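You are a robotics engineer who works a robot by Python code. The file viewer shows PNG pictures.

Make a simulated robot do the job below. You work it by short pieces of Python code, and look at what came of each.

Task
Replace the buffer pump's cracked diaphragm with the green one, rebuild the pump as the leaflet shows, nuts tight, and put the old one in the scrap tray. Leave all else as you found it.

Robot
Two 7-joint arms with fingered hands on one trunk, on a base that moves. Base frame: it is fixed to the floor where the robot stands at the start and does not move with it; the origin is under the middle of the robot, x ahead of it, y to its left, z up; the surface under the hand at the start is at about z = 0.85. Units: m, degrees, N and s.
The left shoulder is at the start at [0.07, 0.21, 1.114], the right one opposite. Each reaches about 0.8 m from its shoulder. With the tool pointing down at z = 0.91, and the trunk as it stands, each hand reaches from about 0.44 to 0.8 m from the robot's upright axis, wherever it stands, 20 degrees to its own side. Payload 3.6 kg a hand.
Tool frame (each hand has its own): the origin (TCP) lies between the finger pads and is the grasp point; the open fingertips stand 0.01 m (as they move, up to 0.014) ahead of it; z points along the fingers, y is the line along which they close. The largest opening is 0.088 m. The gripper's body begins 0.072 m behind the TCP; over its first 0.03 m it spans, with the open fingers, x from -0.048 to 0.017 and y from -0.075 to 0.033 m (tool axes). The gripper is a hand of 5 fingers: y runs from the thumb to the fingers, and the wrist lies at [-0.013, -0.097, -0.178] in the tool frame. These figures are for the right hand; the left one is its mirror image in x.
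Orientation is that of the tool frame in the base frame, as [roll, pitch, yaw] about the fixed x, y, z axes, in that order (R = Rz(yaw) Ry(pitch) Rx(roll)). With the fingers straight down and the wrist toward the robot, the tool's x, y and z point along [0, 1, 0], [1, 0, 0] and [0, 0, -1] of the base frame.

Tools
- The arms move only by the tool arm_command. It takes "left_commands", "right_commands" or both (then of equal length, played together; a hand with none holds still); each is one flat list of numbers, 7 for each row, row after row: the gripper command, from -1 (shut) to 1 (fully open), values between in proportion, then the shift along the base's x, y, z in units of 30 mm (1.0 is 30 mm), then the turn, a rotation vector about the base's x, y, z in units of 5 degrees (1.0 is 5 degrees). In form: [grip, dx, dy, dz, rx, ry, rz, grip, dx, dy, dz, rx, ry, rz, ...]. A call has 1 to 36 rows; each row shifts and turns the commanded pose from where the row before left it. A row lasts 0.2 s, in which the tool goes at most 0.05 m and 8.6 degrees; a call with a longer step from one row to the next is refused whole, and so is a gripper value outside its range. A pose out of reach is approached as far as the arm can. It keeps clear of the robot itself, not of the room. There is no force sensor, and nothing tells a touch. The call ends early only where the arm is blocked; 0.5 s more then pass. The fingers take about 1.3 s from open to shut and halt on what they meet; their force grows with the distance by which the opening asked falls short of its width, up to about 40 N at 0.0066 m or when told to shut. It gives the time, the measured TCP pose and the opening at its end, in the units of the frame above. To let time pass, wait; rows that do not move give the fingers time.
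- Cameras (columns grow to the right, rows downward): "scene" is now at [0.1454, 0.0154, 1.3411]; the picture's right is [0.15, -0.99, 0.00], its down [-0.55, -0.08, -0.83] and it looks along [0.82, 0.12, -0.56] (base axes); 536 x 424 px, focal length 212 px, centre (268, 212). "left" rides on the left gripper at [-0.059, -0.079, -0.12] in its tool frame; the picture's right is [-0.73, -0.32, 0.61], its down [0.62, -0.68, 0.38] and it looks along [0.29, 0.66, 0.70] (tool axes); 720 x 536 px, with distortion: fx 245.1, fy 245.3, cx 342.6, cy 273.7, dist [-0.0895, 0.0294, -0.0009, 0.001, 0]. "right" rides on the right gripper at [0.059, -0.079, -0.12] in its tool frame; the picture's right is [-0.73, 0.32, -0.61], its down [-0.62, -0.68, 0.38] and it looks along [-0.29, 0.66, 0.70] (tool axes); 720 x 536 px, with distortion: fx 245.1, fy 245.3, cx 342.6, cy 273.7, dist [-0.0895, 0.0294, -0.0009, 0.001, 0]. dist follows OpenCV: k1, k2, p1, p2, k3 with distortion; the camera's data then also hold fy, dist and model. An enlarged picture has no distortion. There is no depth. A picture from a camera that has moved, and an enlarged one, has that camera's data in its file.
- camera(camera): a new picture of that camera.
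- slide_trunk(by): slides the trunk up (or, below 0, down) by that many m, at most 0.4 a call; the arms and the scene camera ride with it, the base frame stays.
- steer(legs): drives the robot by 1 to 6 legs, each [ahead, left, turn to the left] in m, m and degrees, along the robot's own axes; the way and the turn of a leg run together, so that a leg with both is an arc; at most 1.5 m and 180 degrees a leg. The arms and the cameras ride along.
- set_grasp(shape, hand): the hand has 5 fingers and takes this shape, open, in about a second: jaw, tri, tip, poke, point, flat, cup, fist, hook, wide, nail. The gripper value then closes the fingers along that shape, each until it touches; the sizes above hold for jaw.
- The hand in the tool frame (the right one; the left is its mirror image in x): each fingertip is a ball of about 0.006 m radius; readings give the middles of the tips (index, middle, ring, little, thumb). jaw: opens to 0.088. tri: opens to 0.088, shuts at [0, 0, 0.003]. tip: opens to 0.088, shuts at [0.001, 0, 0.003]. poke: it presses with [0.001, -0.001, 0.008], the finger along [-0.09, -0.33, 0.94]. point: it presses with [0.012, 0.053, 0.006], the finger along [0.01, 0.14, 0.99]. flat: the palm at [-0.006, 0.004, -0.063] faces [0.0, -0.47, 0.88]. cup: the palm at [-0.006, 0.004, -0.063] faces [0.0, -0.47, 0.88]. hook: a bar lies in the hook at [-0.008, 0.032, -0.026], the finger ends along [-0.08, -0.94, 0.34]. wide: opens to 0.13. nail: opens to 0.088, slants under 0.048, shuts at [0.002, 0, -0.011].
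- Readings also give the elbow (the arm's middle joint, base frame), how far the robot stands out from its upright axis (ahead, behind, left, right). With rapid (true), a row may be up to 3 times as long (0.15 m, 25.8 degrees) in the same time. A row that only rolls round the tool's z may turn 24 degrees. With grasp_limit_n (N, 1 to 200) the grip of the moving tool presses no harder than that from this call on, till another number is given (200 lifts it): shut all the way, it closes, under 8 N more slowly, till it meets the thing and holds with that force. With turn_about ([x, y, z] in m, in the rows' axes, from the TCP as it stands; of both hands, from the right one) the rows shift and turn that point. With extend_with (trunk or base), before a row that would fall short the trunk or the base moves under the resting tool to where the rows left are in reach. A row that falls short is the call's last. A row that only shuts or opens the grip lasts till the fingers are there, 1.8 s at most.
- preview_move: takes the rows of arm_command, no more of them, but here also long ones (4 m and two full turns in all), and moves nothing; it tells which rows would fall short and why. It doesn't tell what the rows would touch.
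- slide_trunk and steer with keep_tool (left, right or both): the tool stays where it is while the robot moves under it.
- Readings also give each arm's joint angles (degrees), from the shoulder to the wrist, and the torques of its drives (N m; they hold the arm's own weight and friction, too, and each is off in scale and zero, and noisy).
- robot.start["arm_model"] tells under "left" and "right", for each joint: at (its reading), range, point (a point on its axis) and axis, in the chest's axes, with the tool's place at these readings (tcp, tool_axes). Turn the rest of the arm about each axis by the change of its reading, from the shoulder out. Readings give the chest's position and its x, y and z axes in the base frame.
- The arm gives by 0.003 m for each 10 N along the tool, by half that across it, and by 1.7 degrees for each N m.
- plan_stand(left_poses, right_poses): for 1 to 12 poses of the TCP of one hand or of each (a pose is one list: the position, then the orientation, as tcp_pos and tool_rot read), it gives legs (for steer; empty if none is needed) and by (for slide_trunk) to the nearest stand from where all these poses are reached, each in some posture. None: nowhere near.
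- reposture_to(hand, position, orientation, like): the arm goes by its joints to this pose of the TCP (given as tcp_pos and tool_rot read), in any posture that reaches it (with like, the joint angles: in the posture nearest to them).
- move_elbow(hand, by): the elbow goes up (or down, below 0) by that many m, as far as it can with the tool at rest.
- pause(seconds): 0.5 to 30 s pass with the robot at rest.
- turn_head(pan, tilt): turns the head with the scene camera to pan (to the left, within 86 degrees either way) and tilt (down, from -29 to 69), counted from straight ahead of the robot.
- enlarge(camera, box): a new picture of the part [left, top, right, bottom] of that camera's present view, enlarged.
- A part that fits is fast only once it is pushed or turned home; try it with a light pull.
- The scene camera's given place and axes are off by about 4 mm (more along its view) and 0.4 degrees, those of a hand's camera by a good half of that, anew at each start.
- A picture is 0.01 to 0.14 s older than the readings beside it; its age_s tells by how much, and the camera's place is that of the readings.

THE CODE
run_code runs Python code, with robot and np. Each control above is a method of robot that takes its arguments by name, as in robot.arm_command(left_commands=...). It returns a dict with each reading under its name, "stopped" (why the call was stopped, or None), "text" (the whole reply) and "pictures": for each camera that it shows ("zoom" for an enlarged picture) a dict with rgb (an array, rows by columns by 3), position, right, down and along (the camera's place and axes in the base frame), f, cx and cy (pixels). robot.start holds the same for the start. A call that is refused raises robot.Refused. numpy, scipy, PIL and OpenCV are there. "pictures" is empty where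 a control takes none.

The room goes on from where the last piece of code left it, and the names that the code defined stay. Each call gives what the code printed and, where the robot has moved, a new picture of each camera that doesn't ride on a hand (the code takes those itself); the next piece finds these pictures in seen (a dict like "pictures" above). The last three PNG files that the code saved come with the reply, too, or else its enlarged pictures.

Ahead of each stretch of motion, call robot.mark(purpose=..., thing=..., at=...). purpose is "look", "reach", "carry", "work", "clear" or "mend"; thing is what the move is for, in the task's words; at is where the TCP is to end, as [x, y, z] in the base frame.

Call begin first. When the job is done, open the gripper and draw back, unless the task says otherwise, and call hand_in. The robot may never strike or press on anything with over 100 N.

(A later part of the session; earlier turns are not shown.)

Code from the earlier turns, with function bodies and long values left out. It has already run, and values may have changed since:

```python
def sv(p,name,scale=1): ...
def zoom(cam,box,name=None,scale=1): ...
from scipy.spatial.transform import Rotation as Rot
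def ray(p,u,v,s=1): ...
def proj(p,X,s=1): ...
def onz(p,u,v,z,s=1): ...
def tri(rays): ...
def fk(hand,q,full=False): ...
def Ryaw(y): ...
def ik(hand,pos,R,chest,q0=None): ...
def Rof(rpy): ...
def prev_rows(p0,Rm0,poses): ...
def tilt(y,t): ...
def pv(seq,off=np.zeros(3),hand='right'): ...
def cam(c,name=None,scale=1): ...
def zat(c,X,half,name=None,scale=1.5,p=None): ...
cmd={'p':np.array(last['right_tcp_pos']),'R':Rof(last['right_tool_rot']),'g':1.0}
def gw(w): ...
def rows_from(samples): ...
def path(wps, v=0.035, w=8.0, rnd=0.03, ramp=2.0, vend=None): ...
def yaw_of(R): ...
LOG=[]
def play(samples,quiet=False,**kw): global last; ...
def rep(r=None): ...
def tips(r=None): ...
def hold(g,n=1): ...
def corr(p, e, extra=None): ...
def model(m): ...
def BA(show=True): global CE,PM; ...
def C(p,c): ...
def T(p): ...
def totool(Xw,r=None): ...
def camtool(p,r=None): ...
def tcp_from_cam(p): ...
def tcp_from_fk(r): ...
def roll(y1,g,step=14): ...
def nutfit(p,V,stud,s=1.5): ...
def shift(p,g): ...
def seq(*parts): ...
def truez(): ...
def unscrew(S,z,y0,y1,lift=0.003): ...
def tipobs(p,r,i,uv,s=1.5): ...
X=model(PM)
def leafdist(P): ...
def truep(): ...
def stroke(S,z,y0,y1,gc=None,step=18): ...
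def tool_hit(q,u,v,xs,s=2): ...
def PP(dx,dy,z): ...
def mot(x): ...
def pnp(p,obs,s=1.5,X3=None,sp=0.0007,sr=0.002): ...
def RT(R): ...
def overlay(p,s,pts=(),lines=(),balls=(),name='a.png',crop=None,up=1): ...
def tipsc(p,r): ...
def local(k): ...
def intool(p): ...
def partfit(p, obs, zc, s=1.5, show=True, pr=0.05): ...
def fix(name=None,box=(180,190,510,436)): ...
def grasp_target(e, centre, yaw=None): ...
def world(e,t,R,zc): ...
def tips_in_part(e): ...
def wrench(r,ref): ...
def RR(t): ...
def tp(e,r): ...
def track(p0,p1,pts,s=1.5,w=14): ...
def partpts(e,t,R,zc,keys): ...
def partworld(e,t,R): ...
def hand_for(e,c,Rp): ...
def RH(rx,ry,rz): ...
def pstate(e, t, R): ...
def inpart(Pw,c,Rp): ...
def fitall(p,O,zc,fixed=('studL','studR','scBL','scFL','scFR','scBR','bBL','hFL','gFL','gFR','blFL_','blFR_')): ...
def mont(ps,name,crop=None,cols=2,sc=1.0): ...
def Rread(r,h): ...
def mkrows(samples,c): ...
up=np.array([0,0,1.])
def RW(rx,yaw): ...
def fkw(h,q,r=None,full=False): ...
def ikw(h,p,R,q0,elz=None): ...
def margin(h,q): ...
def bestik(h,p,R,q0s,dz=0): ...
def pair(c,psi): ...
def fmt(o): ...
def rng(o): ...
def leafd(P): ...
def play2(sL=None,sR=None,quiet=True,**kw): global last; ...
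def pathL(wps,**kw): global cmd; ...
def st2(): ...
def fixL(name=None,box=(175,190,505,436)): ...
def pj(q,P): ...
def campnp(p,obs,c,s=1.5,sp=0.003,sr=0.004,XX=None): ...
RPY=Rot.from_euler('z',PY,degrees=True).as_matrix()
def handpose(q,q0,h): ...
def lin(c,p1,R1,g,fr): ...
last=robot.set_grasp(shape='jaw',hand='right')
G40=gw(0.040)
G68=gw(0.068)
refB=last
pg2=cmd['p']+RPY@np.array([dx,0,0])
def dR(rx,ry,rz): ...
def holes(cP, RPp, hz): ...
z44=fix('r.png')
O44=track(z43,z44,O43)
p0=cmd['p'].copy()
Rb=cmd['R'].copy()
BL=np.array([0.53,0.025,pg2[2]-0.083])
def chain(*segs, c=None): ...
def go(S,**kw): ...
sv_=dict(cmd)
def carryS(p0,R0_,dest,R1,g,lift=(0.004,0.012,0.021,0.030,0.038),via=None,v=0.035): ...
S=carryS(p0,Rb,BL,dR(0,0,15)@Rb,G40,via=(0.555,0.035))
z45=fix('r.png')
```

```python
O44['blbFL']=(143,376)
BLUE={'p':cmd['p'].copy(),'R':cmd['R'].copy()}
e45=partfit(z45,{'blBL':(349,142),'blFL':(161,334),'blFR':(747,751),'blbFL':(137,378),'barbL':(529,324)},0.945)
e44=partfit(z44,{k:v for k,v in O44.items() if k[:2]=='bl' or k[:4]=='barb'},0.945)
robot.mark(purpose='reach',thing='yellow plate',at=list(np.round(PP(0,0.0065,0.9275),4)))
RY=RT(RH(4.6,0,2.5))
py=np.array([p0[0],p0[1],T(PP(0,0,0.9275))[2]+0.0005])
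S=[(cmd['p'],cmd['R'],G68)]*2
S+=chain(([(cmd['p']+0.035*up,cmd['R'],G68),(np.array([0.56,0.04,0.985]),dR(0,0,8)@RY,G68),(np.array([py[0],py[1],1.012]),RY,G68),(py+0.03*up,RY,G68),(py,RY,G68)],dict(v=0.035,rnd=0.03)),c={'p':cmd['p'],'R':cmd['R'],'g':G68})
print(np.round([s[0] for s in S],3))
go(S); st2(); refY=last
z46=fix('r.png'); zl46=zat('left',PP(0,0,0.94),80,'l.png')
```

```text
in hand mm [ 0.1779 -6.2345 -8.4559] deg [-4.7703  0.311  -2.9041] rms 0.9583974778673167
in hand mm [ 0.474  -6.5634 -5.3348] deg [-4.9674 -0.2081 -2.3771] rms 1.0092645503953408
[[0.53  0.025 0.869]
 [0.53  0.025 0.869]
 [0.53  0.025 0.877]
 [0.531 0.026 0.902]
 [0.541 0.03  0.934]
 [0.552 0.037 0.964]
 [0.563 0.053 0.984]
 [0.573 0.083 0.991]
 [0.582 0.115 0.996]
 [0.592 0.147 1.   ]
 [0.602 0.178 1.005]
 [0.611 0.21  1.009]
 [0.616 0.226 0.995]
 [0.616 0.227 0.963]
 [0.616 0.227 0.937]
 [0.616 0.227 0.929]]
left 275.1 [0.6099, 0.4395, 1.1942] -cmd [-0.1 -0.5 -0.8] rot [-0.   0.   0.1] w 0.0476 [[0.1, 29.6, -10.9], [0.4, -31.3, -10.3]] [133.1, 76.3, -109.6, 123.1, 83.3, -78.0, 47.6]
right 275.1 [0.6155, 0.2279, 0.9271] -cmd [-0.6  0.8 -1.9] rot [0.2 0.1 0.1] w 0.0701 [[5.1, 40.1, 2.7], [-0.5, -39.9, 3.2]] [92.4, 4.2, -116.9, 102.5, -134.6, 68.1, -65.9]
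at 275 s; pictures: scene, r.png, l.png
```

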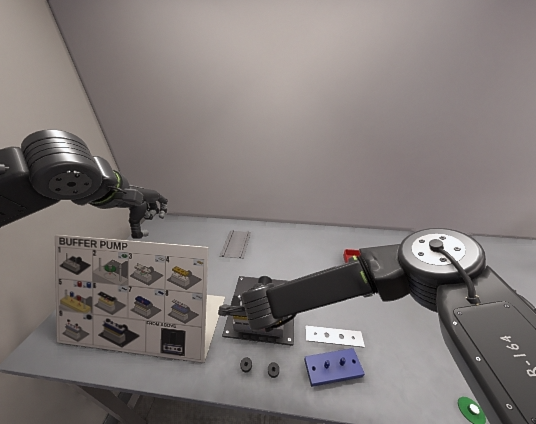

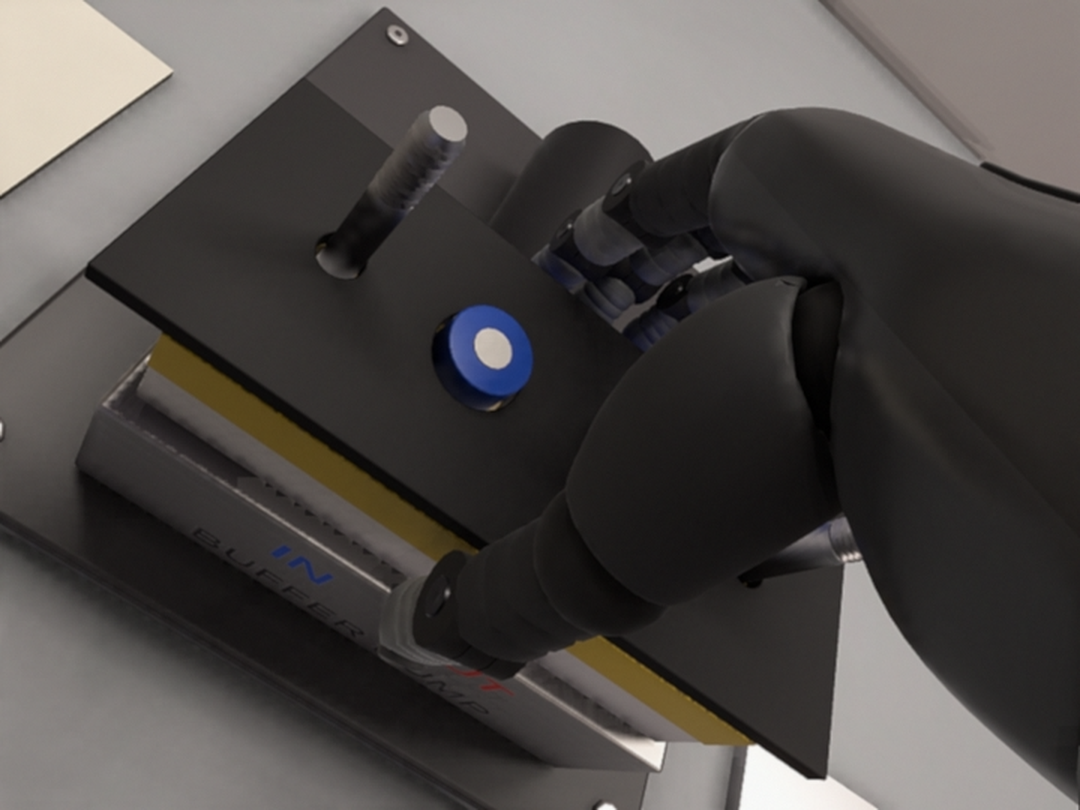

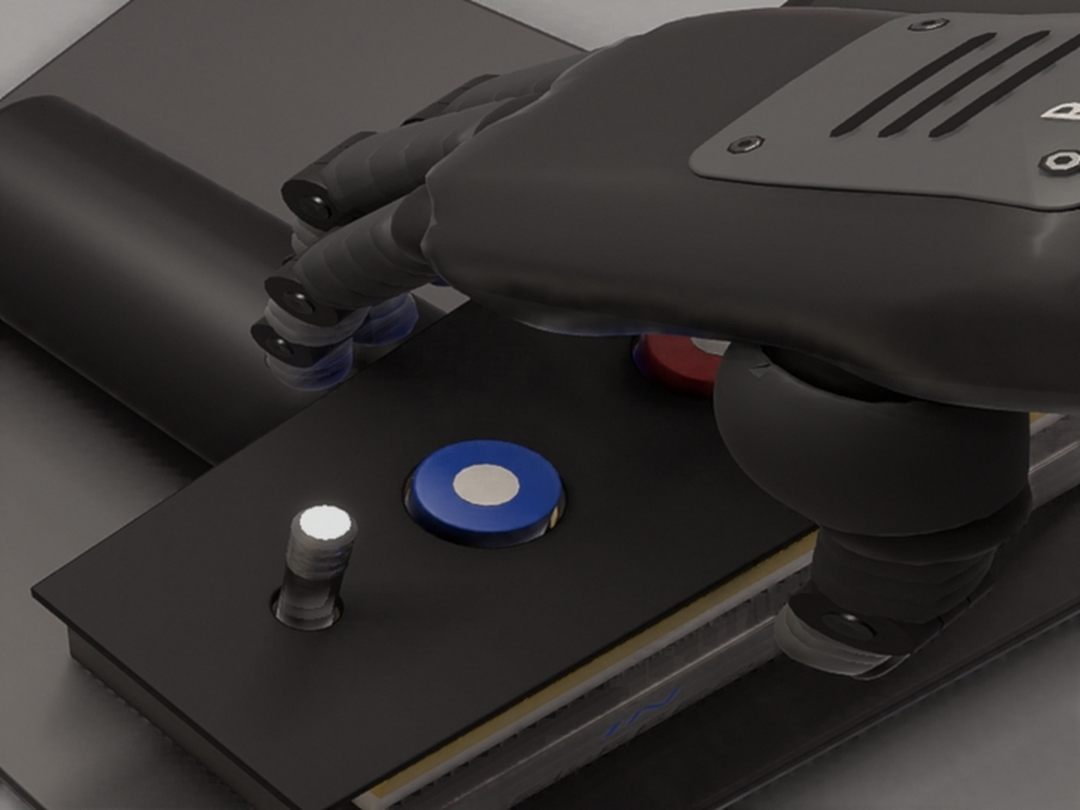

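```python
O46={'studL':(448,124),'scBL':(398,34),'gFL':(88,264),'gBL':(305,78),'gFR':(826,775),'ybFL':(148,365),'ybFR':(706,743)}
q_,t_,R_=pnp(z46,O46)
print(inpart(t_,PP(0,0,0.9164),RPY),np.degrees(Rot.from_matrix(R_@RH(4.6,0,0).T).as_rotvec()))
print(inpart(t_+np.array(last['right_fingertips'])@R_.T,PP(0,0,0.9164),RPY))
for k in O46: print(k,np.round(pj(q_,X[k])*1.5-np.array(O46[k]),1))
q2,t2,R2=pnp(z46,{k:O46[k] for k in['studL','scBL']}); print(inpart(t2,PP(0,0,0.9164),RPY))
```

```text
pnp rms px 1.6 corr [ 0.2671  0.9358 -0.779  -0.6984 -0.6152  1.2653] tcp [0.6152 0.2265 0.9275] -cmd [-0.9511 -0.5863 -1.5082] rot [ 0.2292  0.0141 -0.0276]
[[-1.5  5.7 11.1]] [ 0.3768 -0.1134  2.0522]
[[ 38.3  12.4   9. ]
 [ 38.9  -1.3   6.3]
 [ 39.6 -16.3   9. ]
 [ 40.7 -28.8  20.5]
 [-41.4   4.1   7.8]]
studL [-2.6 -2. ]
scBL [-0.3 -0.8]
gFL [1.1 1.9]
gBL [-1.5  0.3]
gFR [0.3 2.5]
ybFL [ 1.1 -1.1]
ybFR [-0.9 -2.8]
pnp rms px 0.6 corr [-0.2008  1.2253 -0.2296  0.2807 -0.02    0.1705] tcp [0.6146 0.2268 0.928 ] -cmd [-1.5409 -0.2645 -1.0502] rot [ 0.2853  0.0481 -0.0903]
[[-2.1  6.  11.6]]
at 275 s; pictures: none, as the robot has not moved
```

```python
pyg=cmd['p']+RPY@np.array([0.0012,0.0005,0]); RYg=dR(0,0,0.35)@cmd['R']
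play2(sR=[(pyg,RYg,G40)]*4,grasp_limit_n=15)
z47=fix(None)
robot.mark(purpose='carry',thing='yellow plate',at=list(np.round(PP(0,0.0065,1.0),4)))
play2(sR=[(pyg+0.003*up,RYg,G40),(pyg+0.009*up,RYg,G40)])
st2(); print(last['right_fingertips'],wrench(last,refY))
z48=fix('r.png'); zl48=zat('left',PP(0,0.03,0.945),55,'l.png')
O47=track(z46,z47,O46); O48=track(z47,z48,O47); print(O47,O48)
```

```text
left 277.4 [0.6099, 0.439, 1.1944] -cmd [-0.1 -1.  -0.6] rot [0.1 0.  0.1] w 0.0476 [[0.1, 29.6, -10.9], [0.4, -31.3, -10.3]] [133.1, 76.4, -109.6, 123.1, 83.4, -78.0, 47.5]
right 277.4 [0.618, 0.2275, 0.9351] -cmd [ 0.7 -0.1 -2.9] rot [0.3 0.  0.1] w 0.0435 [[4.3, 29.1, 3.1], [0.4, -29.6, 3.2]] [93.3, 4.4, -116.3, 102.7, -133.5, 67.9, -67.1]
[[0.0043, 0.0291, 0.0031], [-0.0108, 0.0293, 0.0038], [-0.0232, 0.0289, 0.0004], [-0.0363, 0.0245, -0.0099], [0.0004, -0.0296, 0.0032]] [ 0.0989  1.1828  3.5426 -0.0327  0.1824  0.0721]
{'studL': (447.6, 129.3), 'scBL': (400.6, 37.1), 'gFL': (77.8, 269.8), 'gBL': (272.9, 104.9), 'gFR': (826.7, 790.8), 'ybFL': (141.3, 372.5), 'ybFR': (707.9, 753.3)} {'studL': (423.4, 160.4), 'scBL': (392.6, 51.1), 'gFL': (91.7, 263.5), 'gBL': (278.0, 107.0), 'gFR': (800.0, 789.7), 'ybFR': (684.9, 754.5)}
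at 277 s; pictures: scene, r.png, l.png
```

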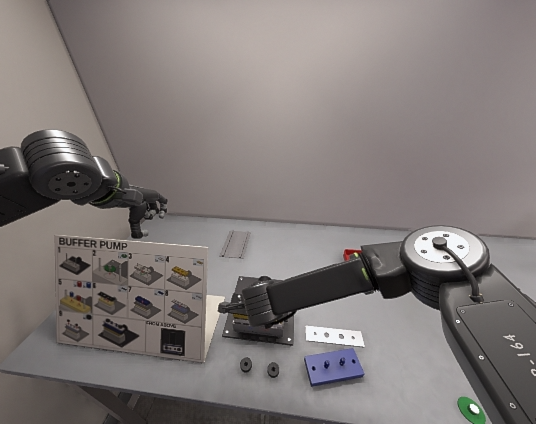

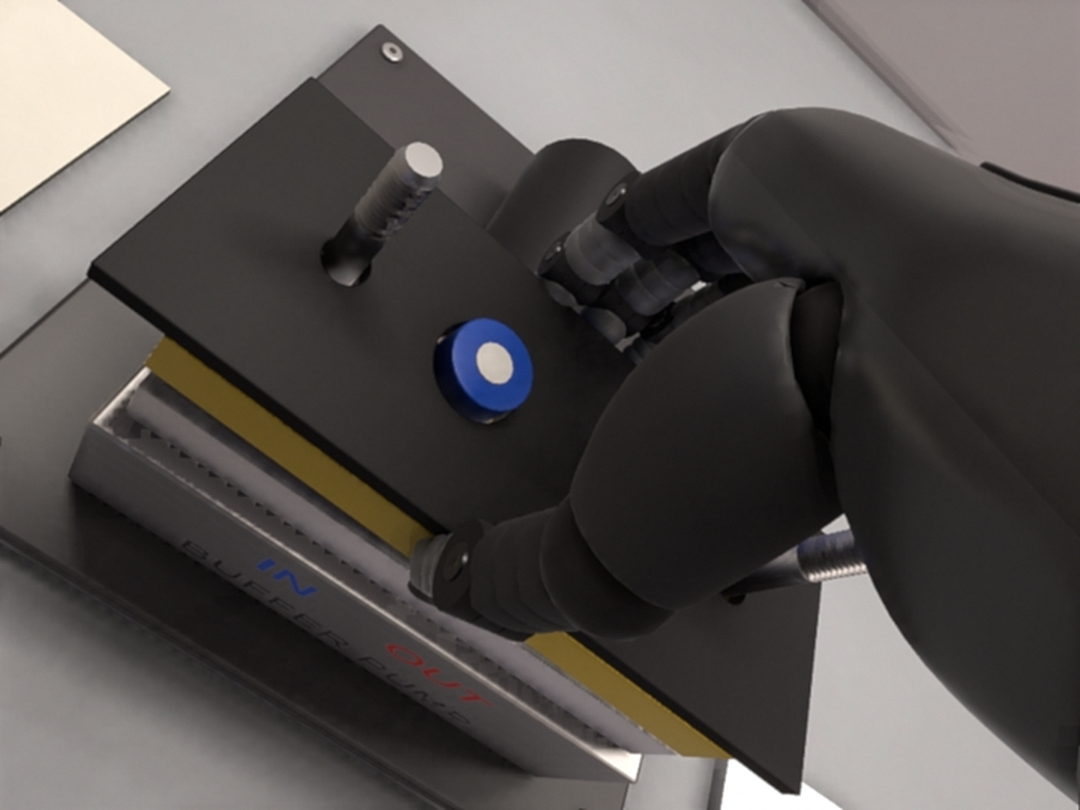

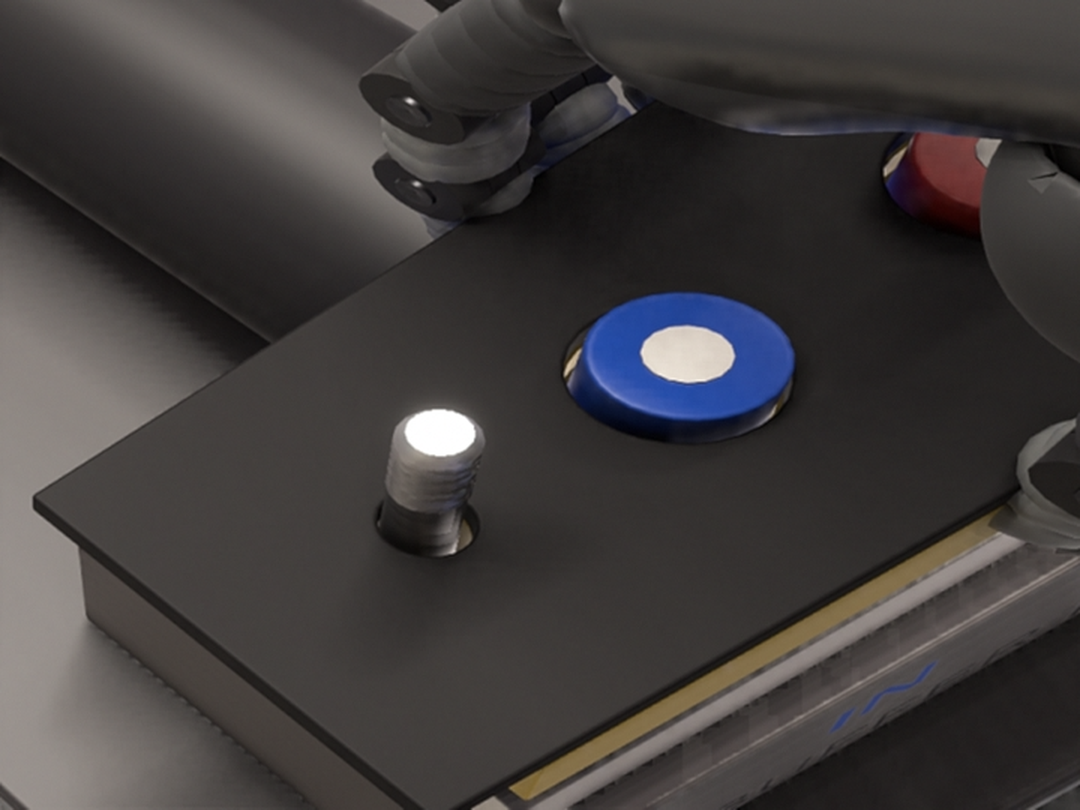

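```python
O48={'studL':(423.4,160.4),'scBL':(392.6,51.1),'gFL':(91,263),'gBL':(311,76),'gFR':(802,790),'ybFL':(145,364),'ybFR':(683,755)}
def fitY(p,O,zc=0.925): return fitall(p,O,zc,fixed=('studL','studR','scBL','scFR','scBR','hFL'))
e48,t_,R_,cP,RPp=fitY(z48,O48); holes(cP,RPp,0.008)
mont([z47,z48],'m.png',sc=1.1)
```

```text
in hand mm [-0.8395 -6.3143 -3.3823] deg [-1.0287  1.2928 -2.3802] rms 0.925462112777563
pnp rms px 0.4 corr [-0.1237  2.3175 -0.0378  0.9481 -0.2388  0.8474] tcp [0.6175 0.2274 0.9343] -cmd [ 0.1727 -0.2571 -3.7679] rot [0.2576 0.0711 0.05  ]
part off mm [0.2175 0.4786 5.3561] deg [3.9461 1.4061 0.1589]
[[ 29.5  11.8   1.2]
 [ 30.3  -3.2   0.2]
 [ 30.3 -15.7   3.4]
 [ 26.3 -29.2  13.3]
 [-29.    5.5  -0.4]]
L top [ 0.3 -0.2] bottom [-0.1  0.9] z bottom 925.9
R top [0.5 0.1] bottom [0.1 1.2] z bottom 918.8
at 277 s; pictures: m.png
```

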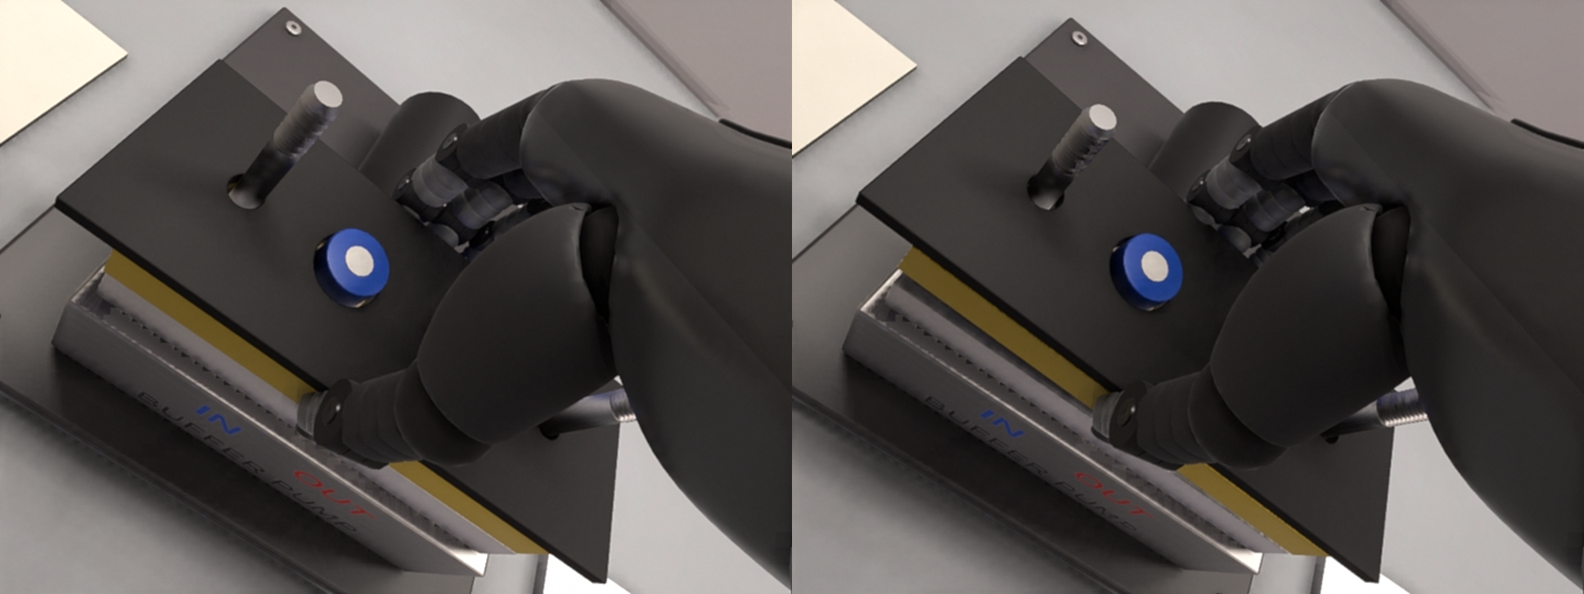

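```python
def corr_pose(t,R,c,Rp,ct,Rt=None,gain=1.0):
    Rt=RPY if Rt is None else Rt
    D=Rot.from_rotvec(Rot.from_matrix(Rt@Rp.T).as_rotvec()*gain).as_matrix()
    return cmd['p']+(ct+D@(t-c)-t), D@cmd['R']
ct=PP(0,0,cP[2]+0.002)
p1,R1=corr_pose(t_,R_,cP,RPp,ct)
play2(sR=lin(cmd,p1,R1,G40,[0.6,1.0])+[(p1+0.005*up,R1,G40),(p1+0.014*up,R1,G40)])
st2(); print(last['right_fingertips'],wrench(last,refY))
z49=fix('r.png')
O49=track(z48,z49,O48); print(O49)
```

```text
left 278.7 [0.6101, 0.4394, 1.1942] -cmd [ 0.1 -0.6 -0.8] rot [-0.   0.   0.1] w 0.0476 [[0.1, 29.6, -10.9], [0.4, -31.3, -10.3]] [133.1, 76.4, -109.6, 123.1, 83.3, -78.0, 47.5]
right 278.7 [0.6174, 0.2271, 0.9495] -cmd [ 0.4 -0.3 -4.1] rot [ 0.   0.2 -0.2] w 0.0433 [[4.8, 29.1, 2.9], [-0.3, -29.8, 1.5]] [95.9, 2.1, -115.7, 102.5, -130.1, 72.3, -68.8]
[[0.0048, 0.0291, 0.0029], [-0.0085, 0.0291, 0.004], [-0.0232, 0.0289, 0.0004], [-0.036, 0.026, -0.0102], [-0.0003, -0.0298, 0.0015]] [-0.2595  0.5392  4.0109  0.0132  0.1382  0.0586]
{'studL': (403.7, 119.1), 'scBL': (357.8, 63.9), 'gFL': (102.3, 250.9), 'gBL': (335.0, 41.8), 'gFR': (767.4, 787.4), 'ybFL': (172.0, 320.1), 'ybFR': (669.9, 749.8)}
at 279 s; pictures: scene, r.png
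```

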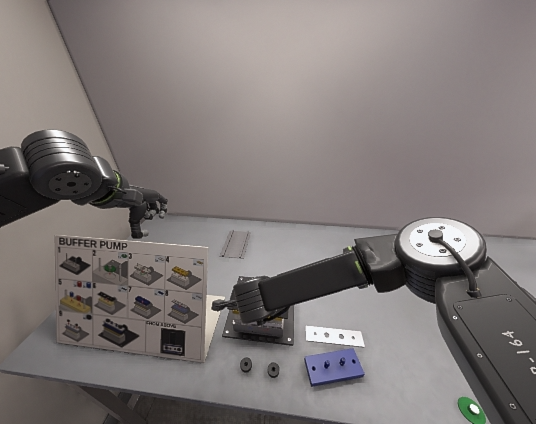

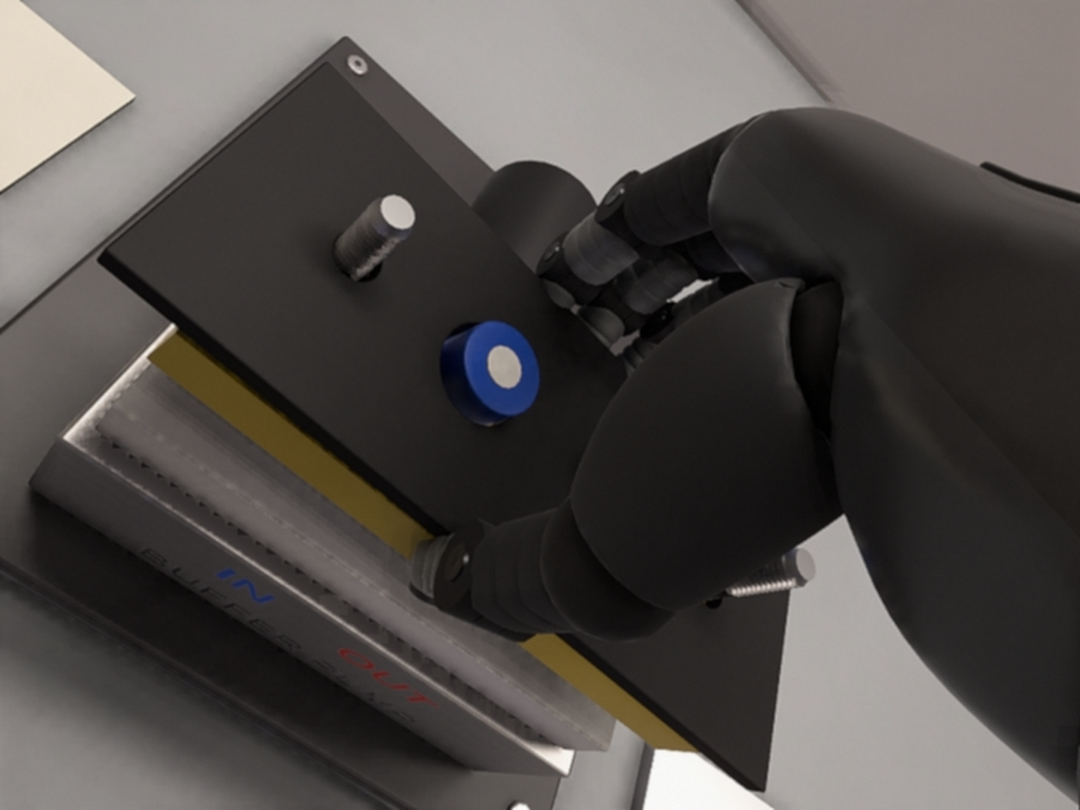

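```python
O49={'studL':(398,212),'studR':(804,567),'scBL':(357.8,63.9),'gFL':(102,251),'gBL':(329,62),'gFR':(767,787),'ybFL':(147,359),'ybFR':(657,749)}
e49,t_,R_,cP,RPp=fitY(z49,O49); holes(cP,RPp,0.008)
zl49=zat('left',PP(0,0.02,0.955),65,'l.png')
```

```text
in hand mm [-1.1239 -6.1731 -4.2475] deg [ 4.3722  0.8645 -1.9749] rms 2.2266554009654485
pnp rms px 1.1 corr [ 0.4772  0.7801 -0.5127 -0.5729 -0.3679  1.1326] tcp [0.6169 0.2273 0.9517] -cmd [-0.1391 -0.0995 -1.928 ] rot [-0.0924  0.0922 -0.1856]
part off mm [-0.6062  0.2867 22.3649] deg [ 5.0543 -0.3021  0.2241]
[[ 29.8  12.1   0.9]
 [ 30.3  -1.2   0.8]
 [ 30.5 -15.6   5.6]
 [ 27.9 -27.7  17.1]
 [-28.9   5.1   1.9]]
L top [-0.9 -0.6] bottom [-0.8  0.8] z bottom 944.0
R top [-0.4 -0.2] bottom [-0.4  1.2] z bottom 934.8
at 279 s; pictures: l.png
```

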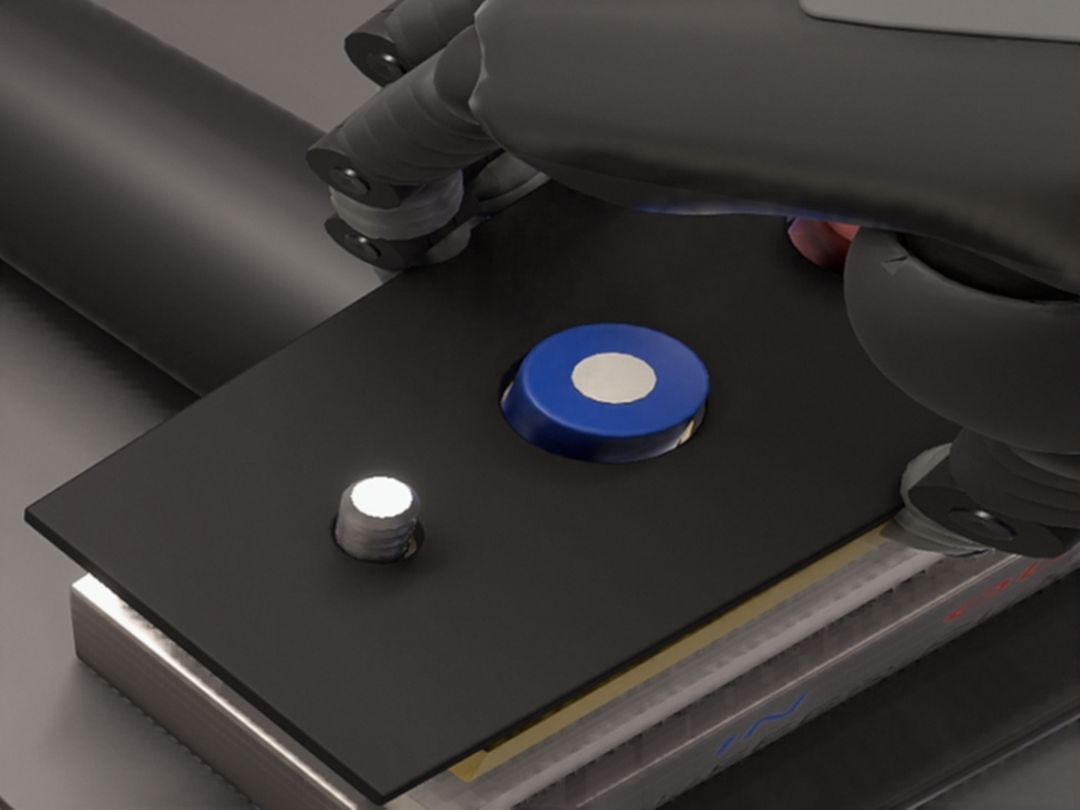

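```python
O47={'studL':(447.6,129.3),'scBL':(400.6,37.1),'gFL':(77.8,269.8),'gBL':(302.7,80.5),'gFR':(826.7,790.8),'ybFL':(141.3,372.5),'ybFR':(707.9,753.3)}
sv_last=last
for nm,z_,O_,L_ in(('46',z46,O46,LOG[-4]),('47',z47,O47,LOG[-3]),('48',z48,O48,LOG[-2]),('49',z49,O49,LOG[-1])):
    last=L_; print('---',nm,L_['time'],np.round(np.array(L_['right_fingertips'])*1000,1).tolist())
    e_,t__,R__,c__,Rp__=fitY(z_,O_); holes(c__,Rp__,0.008)
last=sv_last
za1=zat('right',PP(0.025,-0.005,0.955),40,'a.png')
za2=zat('right',PP(-0.02,-0.05,0.945),50,'b.png')
za3=zat('scene',PP(-0.02,0,0.94),35,'c.png')
```

```text
--- 46 275.1 [[5.1, 40.1, 2.7], [-8.8, 40.2, 4.2], [-23.6, 40.3, 0.2], [-35.0, 41.0, -12.4], [-0.5, -39.9, 3.2]]
in hand mm [ 0.8838 -5.9342 -1.6985] deg [-4.0167  1.3545 -1.7075] rms 1.2374031142098039
pnp rms px 0.6 corr [-0.2008  1.2253 -0.2296  0.2807 -0.02    0.1705] tcp [0.6146 0.2268 0.928 ] -cmd [ -2.4426  -0.5615 -25.6395] rot [ 4.2033  1.5308 -0.2792]
part off mm [-1.0346  0.3085  0.7843] deg [0.9907 1.3472 0.3436]
[[ 38.9  12.2   0.7]
 [ 39.4  -1.5  -1.7]
 [ 39.9 -16.6   1.2]
 [ 40.7 -28.8  13. ]
 [-40.9   4.3  -2.1]]
L top [-1.1  0.2] bottom [-1.5  0.4] z bottom 918.7
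R top [-0.5  0.2] bottom [-0.9  0.5] z bottom 916.9
--- 47 276.5 [[4.9, 29.8, 3.5], [-9.4, 28.7, 3.1], [-23.2, 28.9, 0.4], [-33.9, 27.9, -11.6], [0.5, -30.4, 2.4]]
in hand mm [-1.0944 -5.8482 -0.8565] deg [-4.3146  0.5442 -1.9832] rms 1.5833728279406132
pnp rms px 0.5 corr [-0.4963  0.4907 -0.6046 -0.0998  0.785  -0.106 ] tcp [0.6168 0.2274 0.9271] -cmd [ -0.2601  -0.0352 -26.4948] rot [4.2149 1.5239 0.1567]
part off mm [-0.7747  0.7209  0.7698] deg [0.7217 0.5244 0.4677]
[[ 30.5  12.   -1.5]
 [ 29.9  -2.4  -2.2]
 [ 30.6 -16.3  -0.5]
 [ 29.9 -27.9  10.6]
 [-29.5   5.4  -1.4]]
L top [-1.1  0.6] bottom [-1.3  0.8] z bottom 918.4
R top [-0.3  0.6] bottom [-0.4  0.8] z bottom 917.1
--- 48 277.4 [[4.3, 29.1, 3.1], [-10.8, 29.3, 3.8], [-23.2, 28.9, 0.4], [-36.3, 24.5, -9.9], [0.4, -29.6, 3.2]]
in hand mm [-0.8395 -6.3143 -3.3823] deg [-1.0287  1.2928 -2.3802] rms 0.925462112777563
pnp rms px 0.4 corr [-0.1237  2.3175 -0.0378  0.9481 -0.2388  0.8474] tcp [0.6175 0.2274 0.9343] -cmd [  0.4591  -0.0263 -19.3572] rot [4.1694 1.5697 0.2099]
part off mm [0.2175 0.4786 5.3561] deg [3.9461 1.4061 0.1589]
[[ 29.5  11.8   1.2]
 [ 30.3  -3.2   0.2]
 [ 30.3 -15.7   3.4]
 [ 26.3 -29.2  13.3]
 [-29.    5.5  -0.4]]
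L top [ 0.3 -0.2] bottom [-0.1  0.9] z bottom 925.9
R top [0.5 0.1] bottom [0.1 1.2] z bottom 918.8
--- 49 278.7 [[4.8, 29.1, 2.9], [-8.5, 29.1, 4.0], [-23.2, 28.9, 0.4], [-36.0, 26.0, -10.2], [-0.3, -29.8, 1.5]]
in hand mm [-1.1239 -6.1731 -4.2475] deg [ 4.3722  0.8645 -1.9749] rms 2.2266554009654485
pnp rms px 1.1 corr [ 0.4772  0.7801 -0.5127 -0.5729 -0.3679  1.1326] tcp [0.6169 0.2273 0.9517] -cmd [-0.1391 -0.0995 -1.928 ] rot [-0.0924  0.0922 -0.1856]
part off mm [-0.6062  0.2867 22.3649] deg [ 5.0543 -0.3021  0.2241]
[[ 29.8  12.1   0.9]
 [ 30.3  -1.2   0.8]
 [ 30.5 -15.6   5.6]
 [ 27.9 -27.7  17.1]
 [-28.9   5.1   1.9]]
L top [-0.9 -0.6] bottom [-0.8  0.8] z bottom 944.0
R top [-0.4 -0.2] bottom [-0.4  1.2] z bottom 934.8
at 279 s; pictures: a.png, b.png, c.png
```

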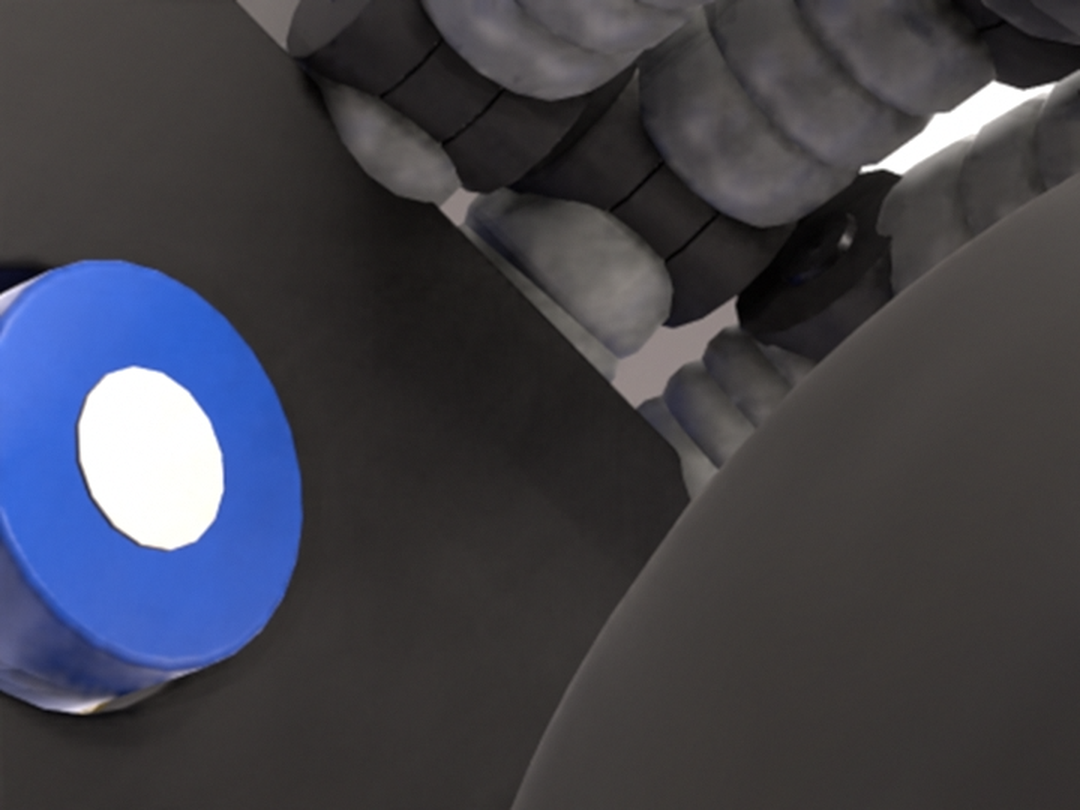

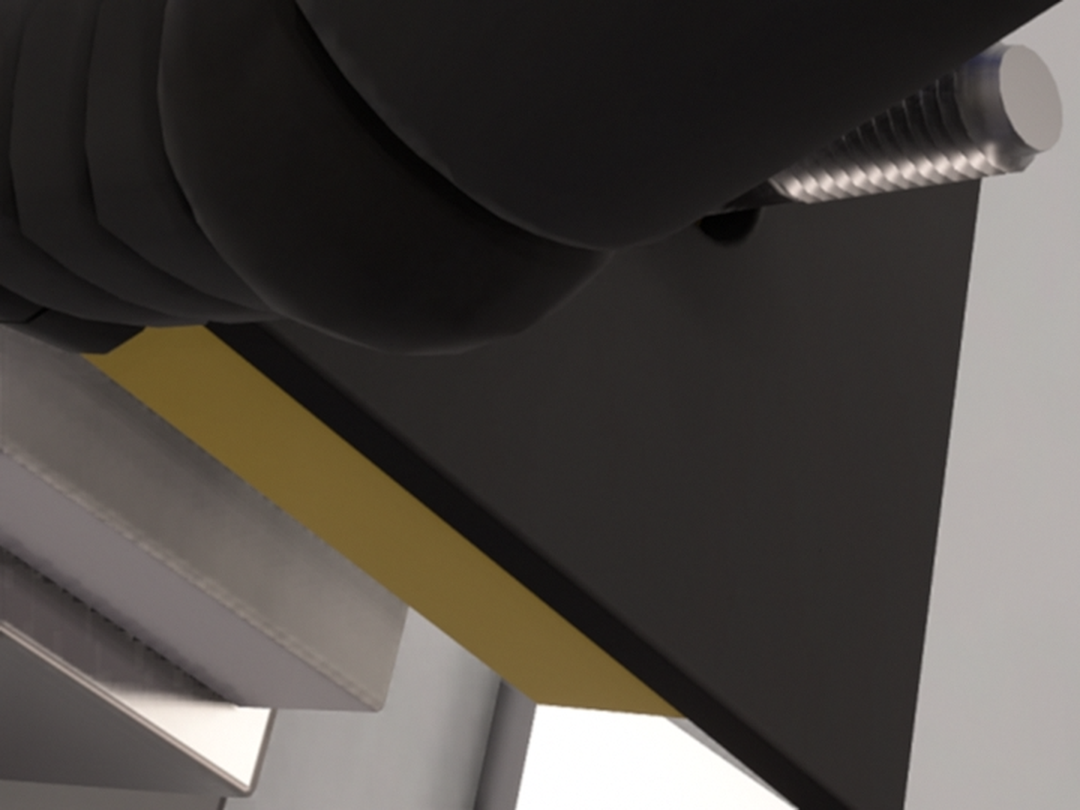

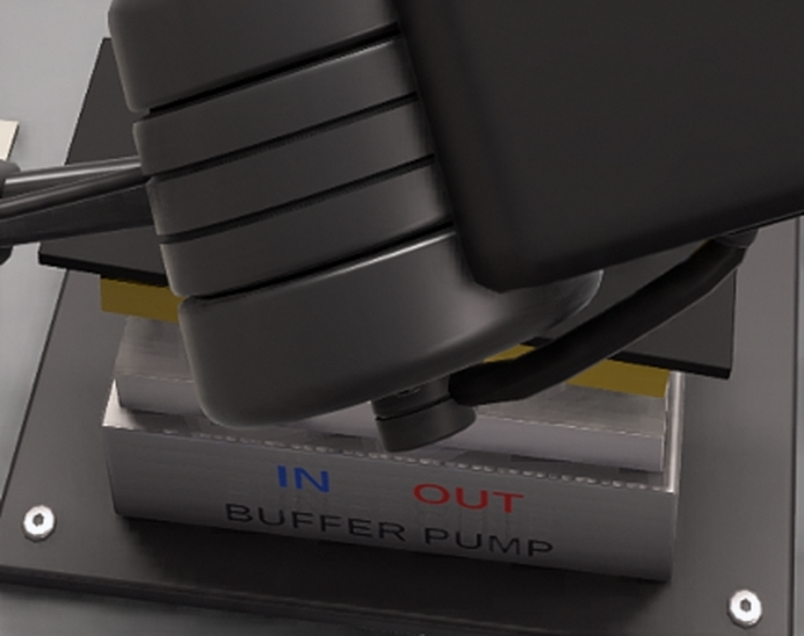

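```python
robot.mark(purpose='mend',thing='yellow plate',at=list(np.round(PP(0,0.0025,0.927),4)))
R2=dR(-0.3,0.9,0)@cmd['R']
print(np.degrees(Rot.from_matrix(R2@RH(0,0,0).T).as_rotvec()))
pdown=np.array([cmd['p'][0]+0.0004,cmd['p'][1],pyg[2]+0.001])
G62=gw(0.063)
S=lin(cmd,pdown,R2,G40,[0.15,0.45,0.75,0.93,1.0])
pre_=pdown+RPY@np.array([0,-0.0038,-0.0015])
S+=[(pdown,R2,G62)]*2+[(pre_,R2,G62)]*2+[(pre_,R2,G40)]*4
play2(sR=S,grasp_limit_n=15); st2(); print(last['right_fingertips'],wrench(last,refY))
z50=fix('r.png')
```

```text
[ 0.4972 -0.4383  2.3293]
left 283.2 [0.6098, 0.4397, 1.1942] -cmd [-0.2 -0.3 -0.8] rot [-0.   0.   0.1] w 0.0476 [[0.1, 29.6, -10.9], [0.4, -31.3, -10.3]] [133.1, 76.3, -109.6, 123.1, 83.3, -78.0, 47.6]
right 283.2 [0.6172, 0.2233, 0.9267] -cmd [-0.3 -0.3 -1.8] rot [ 0.2 -0.3 -0.2] w 0.0445 [[4.9, 30.1, 2.5], [1.4, -29.8, 2.3]] [93.4, 2.0, -117.7, 101.2, -132.5, 70.7, -68.1]
[[0.0049, 0.0301, 0.0025], [-0.0088, 0.0299, 0.0041], [-0.0229, 0.0284, -0.0001], [-0.0357, 0.027, -0.0111], [0.0014, -0.0298, 0.0023]] [ 0.576  -2.3806 -1.3726  0.0634  0.0916 -0.0318]
at 283 s; pictures: scene, r.png
```

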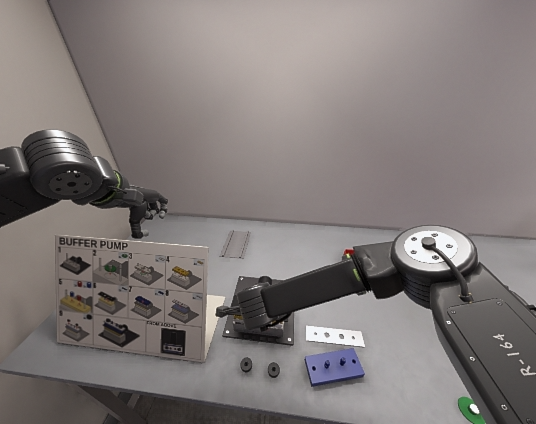

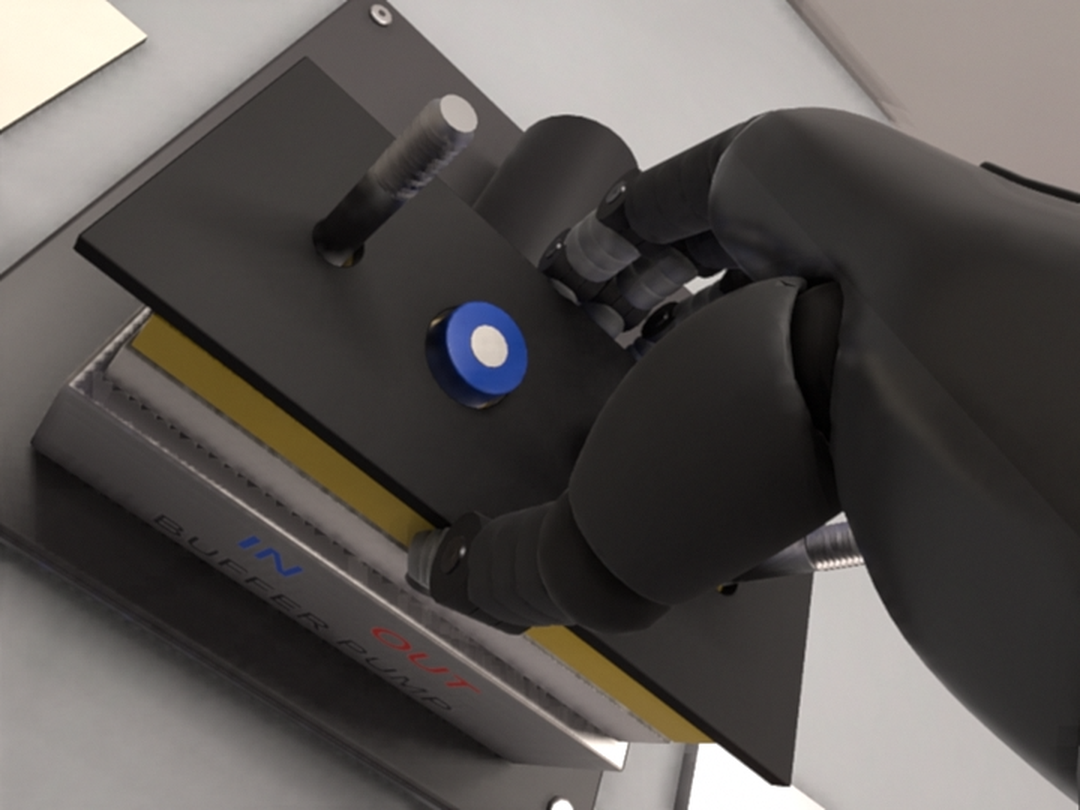

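```python
O50={'studL':(459,113),'scBL':(380,14),'gFL':(78,237),'gBL':(306,56),'gFR':(792,780),'ybFL':(130,344),'ybFR':(672,742)}
e50,t_,R_,cP,RPp=fitY(z50,O50); holes(cP,RPp,0.008)
zl50=zat('left',PP(0,0.045,0.94),40,'l.png')
za2=zat('right',PP(0,0.05,0.935),30,'b.png')
```

```text
in hand mm [-0.142  -2.924  -2.2634] deg [-0.0876  1.3718 -2.4249] rms 0.8586387339833285
pnp rms px 0.7 corr [ 0.4677 -0.1968  0.4745 -0.4    -1.5974 -0.8085] tcp [0.6169 0.2234 0.9274] -cmd [-0.5576 -0.2495 -1.1142] rot [ 0.1467 -0.4387 -0.2581]
part off mm [ 0.1691 -0.4066  0.1353] deg [ 0.5197  0.4876 -0.3457]
[[ 29.9   9.1   0.5]
 [ 30.3  -4.6  -1.1]
 [ 29.3 -18.8   3. ]
 [ 28.2 -31.6  14. ]
 [-29.8   3.1  -0.7]]
L top [ 0.6 -0.5] bottom [ 0.4 -0.3] z bottom 917.6
R top [-0.1 -0.5] bottom [-0.2 -0.3] z bottom 916.7
at 283 s; pictures: l.png, b.png
```

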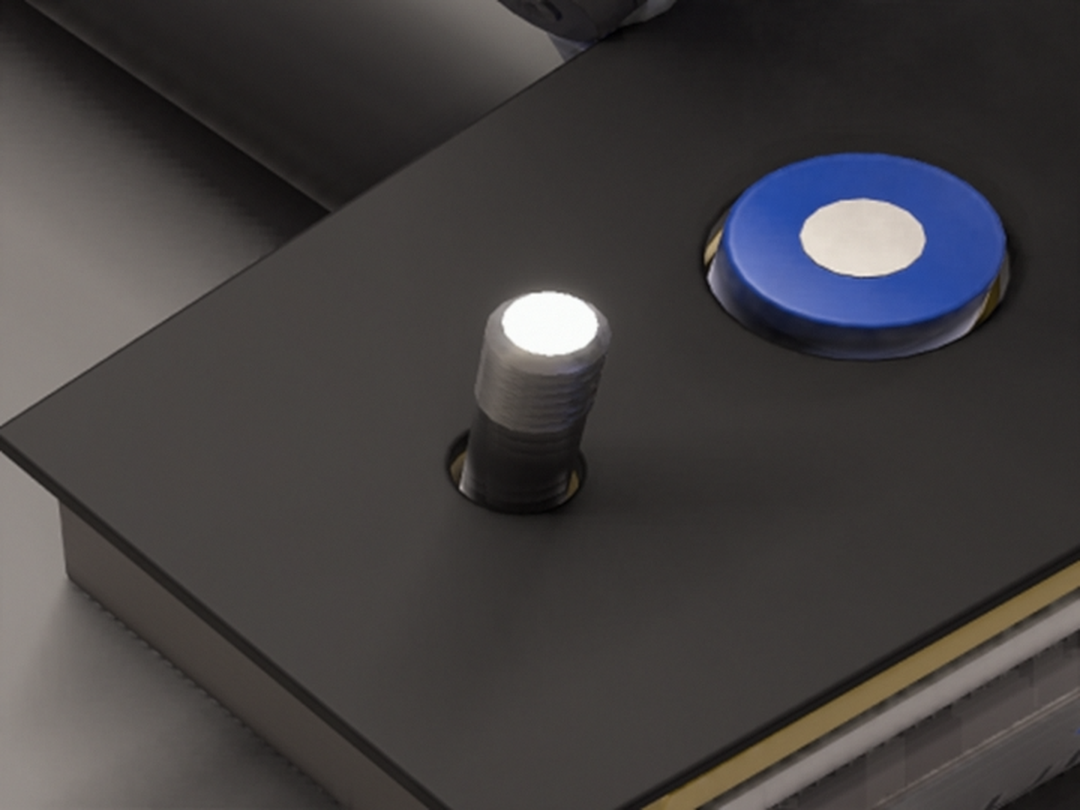

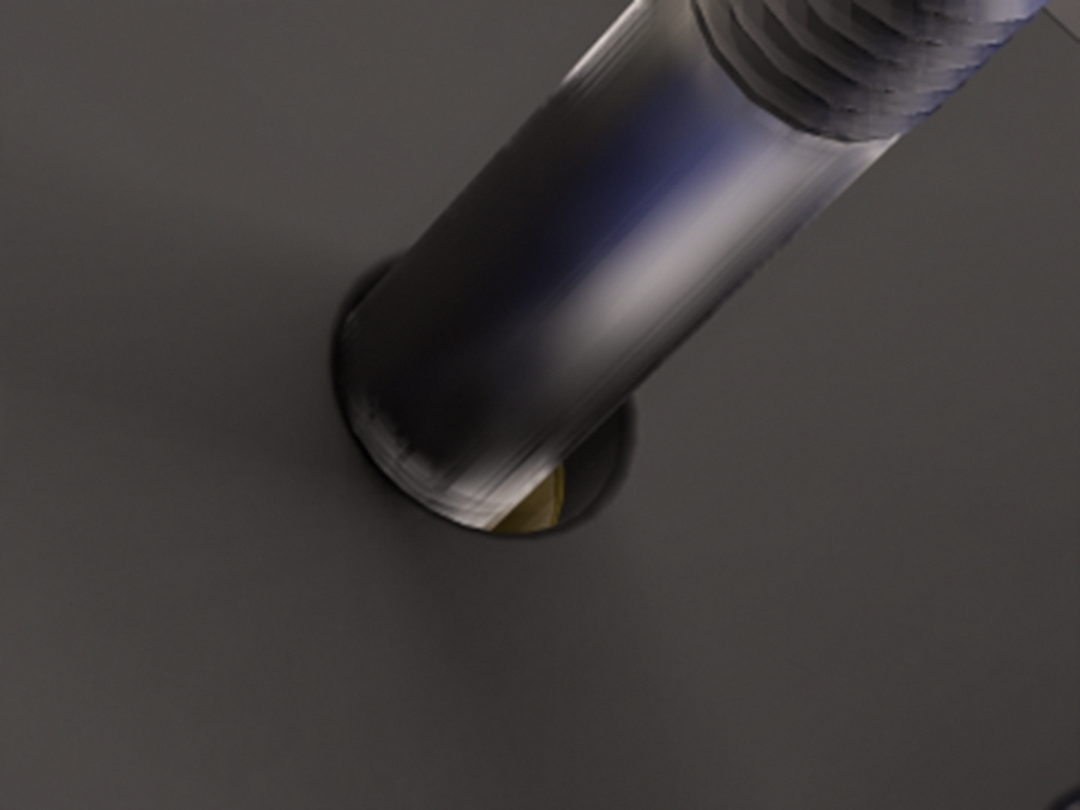

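```python
robot.mark(purpose='carry',thing='yellow plate',at=list(np.round(PP(0,0.003,1.0),4)))
pyg2=cmd['p']+RPY@np.array([-0.0002,0.0005,0]); RYg2=dR(0,0,0.35)@cmd['R']
play2(sR=[(pyg2+d*up,RYg2,G40) for d in(0.003,0.010,0.018)])
st2(); print(last['right_fingertips'],wrench(last,refY))
z51=fix('r.png')
O51=track(z50,z51,O50); print(O51)
```

```text
left 284.3 [0.6101, 0.4394, 1.1942] -cmd [ 0.1 -0.6 -0.8] rot [-0.   0.   0.1] w 0.0476 [[0.1, 29.6, -10.9], [0.4, -31.3, -10.3]] [133.1, 76.3, -109.6, 123.1, 83.3, -78.0, 47.6]
right 284.3 [0.6165, 0.2227, 0.9442] -cmd [-0.8 -1.4 -2.3] rot [-0.   0.4  0.1] w 0.0438 [[4.9, 29.1, 3.0], [1.4, -29.8, 2.3]] [95.4, 2.7, -116.2, 102.3, -129.9, 71.0, -70.0]
[[0.0049, 0.0291, 0.003], [-0.0093, 0.0288, 0.0028], [-0.0229, 0.0284, -0.0001], [-0.0358, 0.025, -0.0109], [0.0014, -0.0298, 0.0023]] [ 0.0097 -1.2568  3.5612  0.0168  0.1527  0.0525]
{'scBL': (366.1, 40.6), 'gFR': (779.5, 778.3), 'ybFR': (708.6, 747.2)}
at 284 s; pictures: scene, r.png
```

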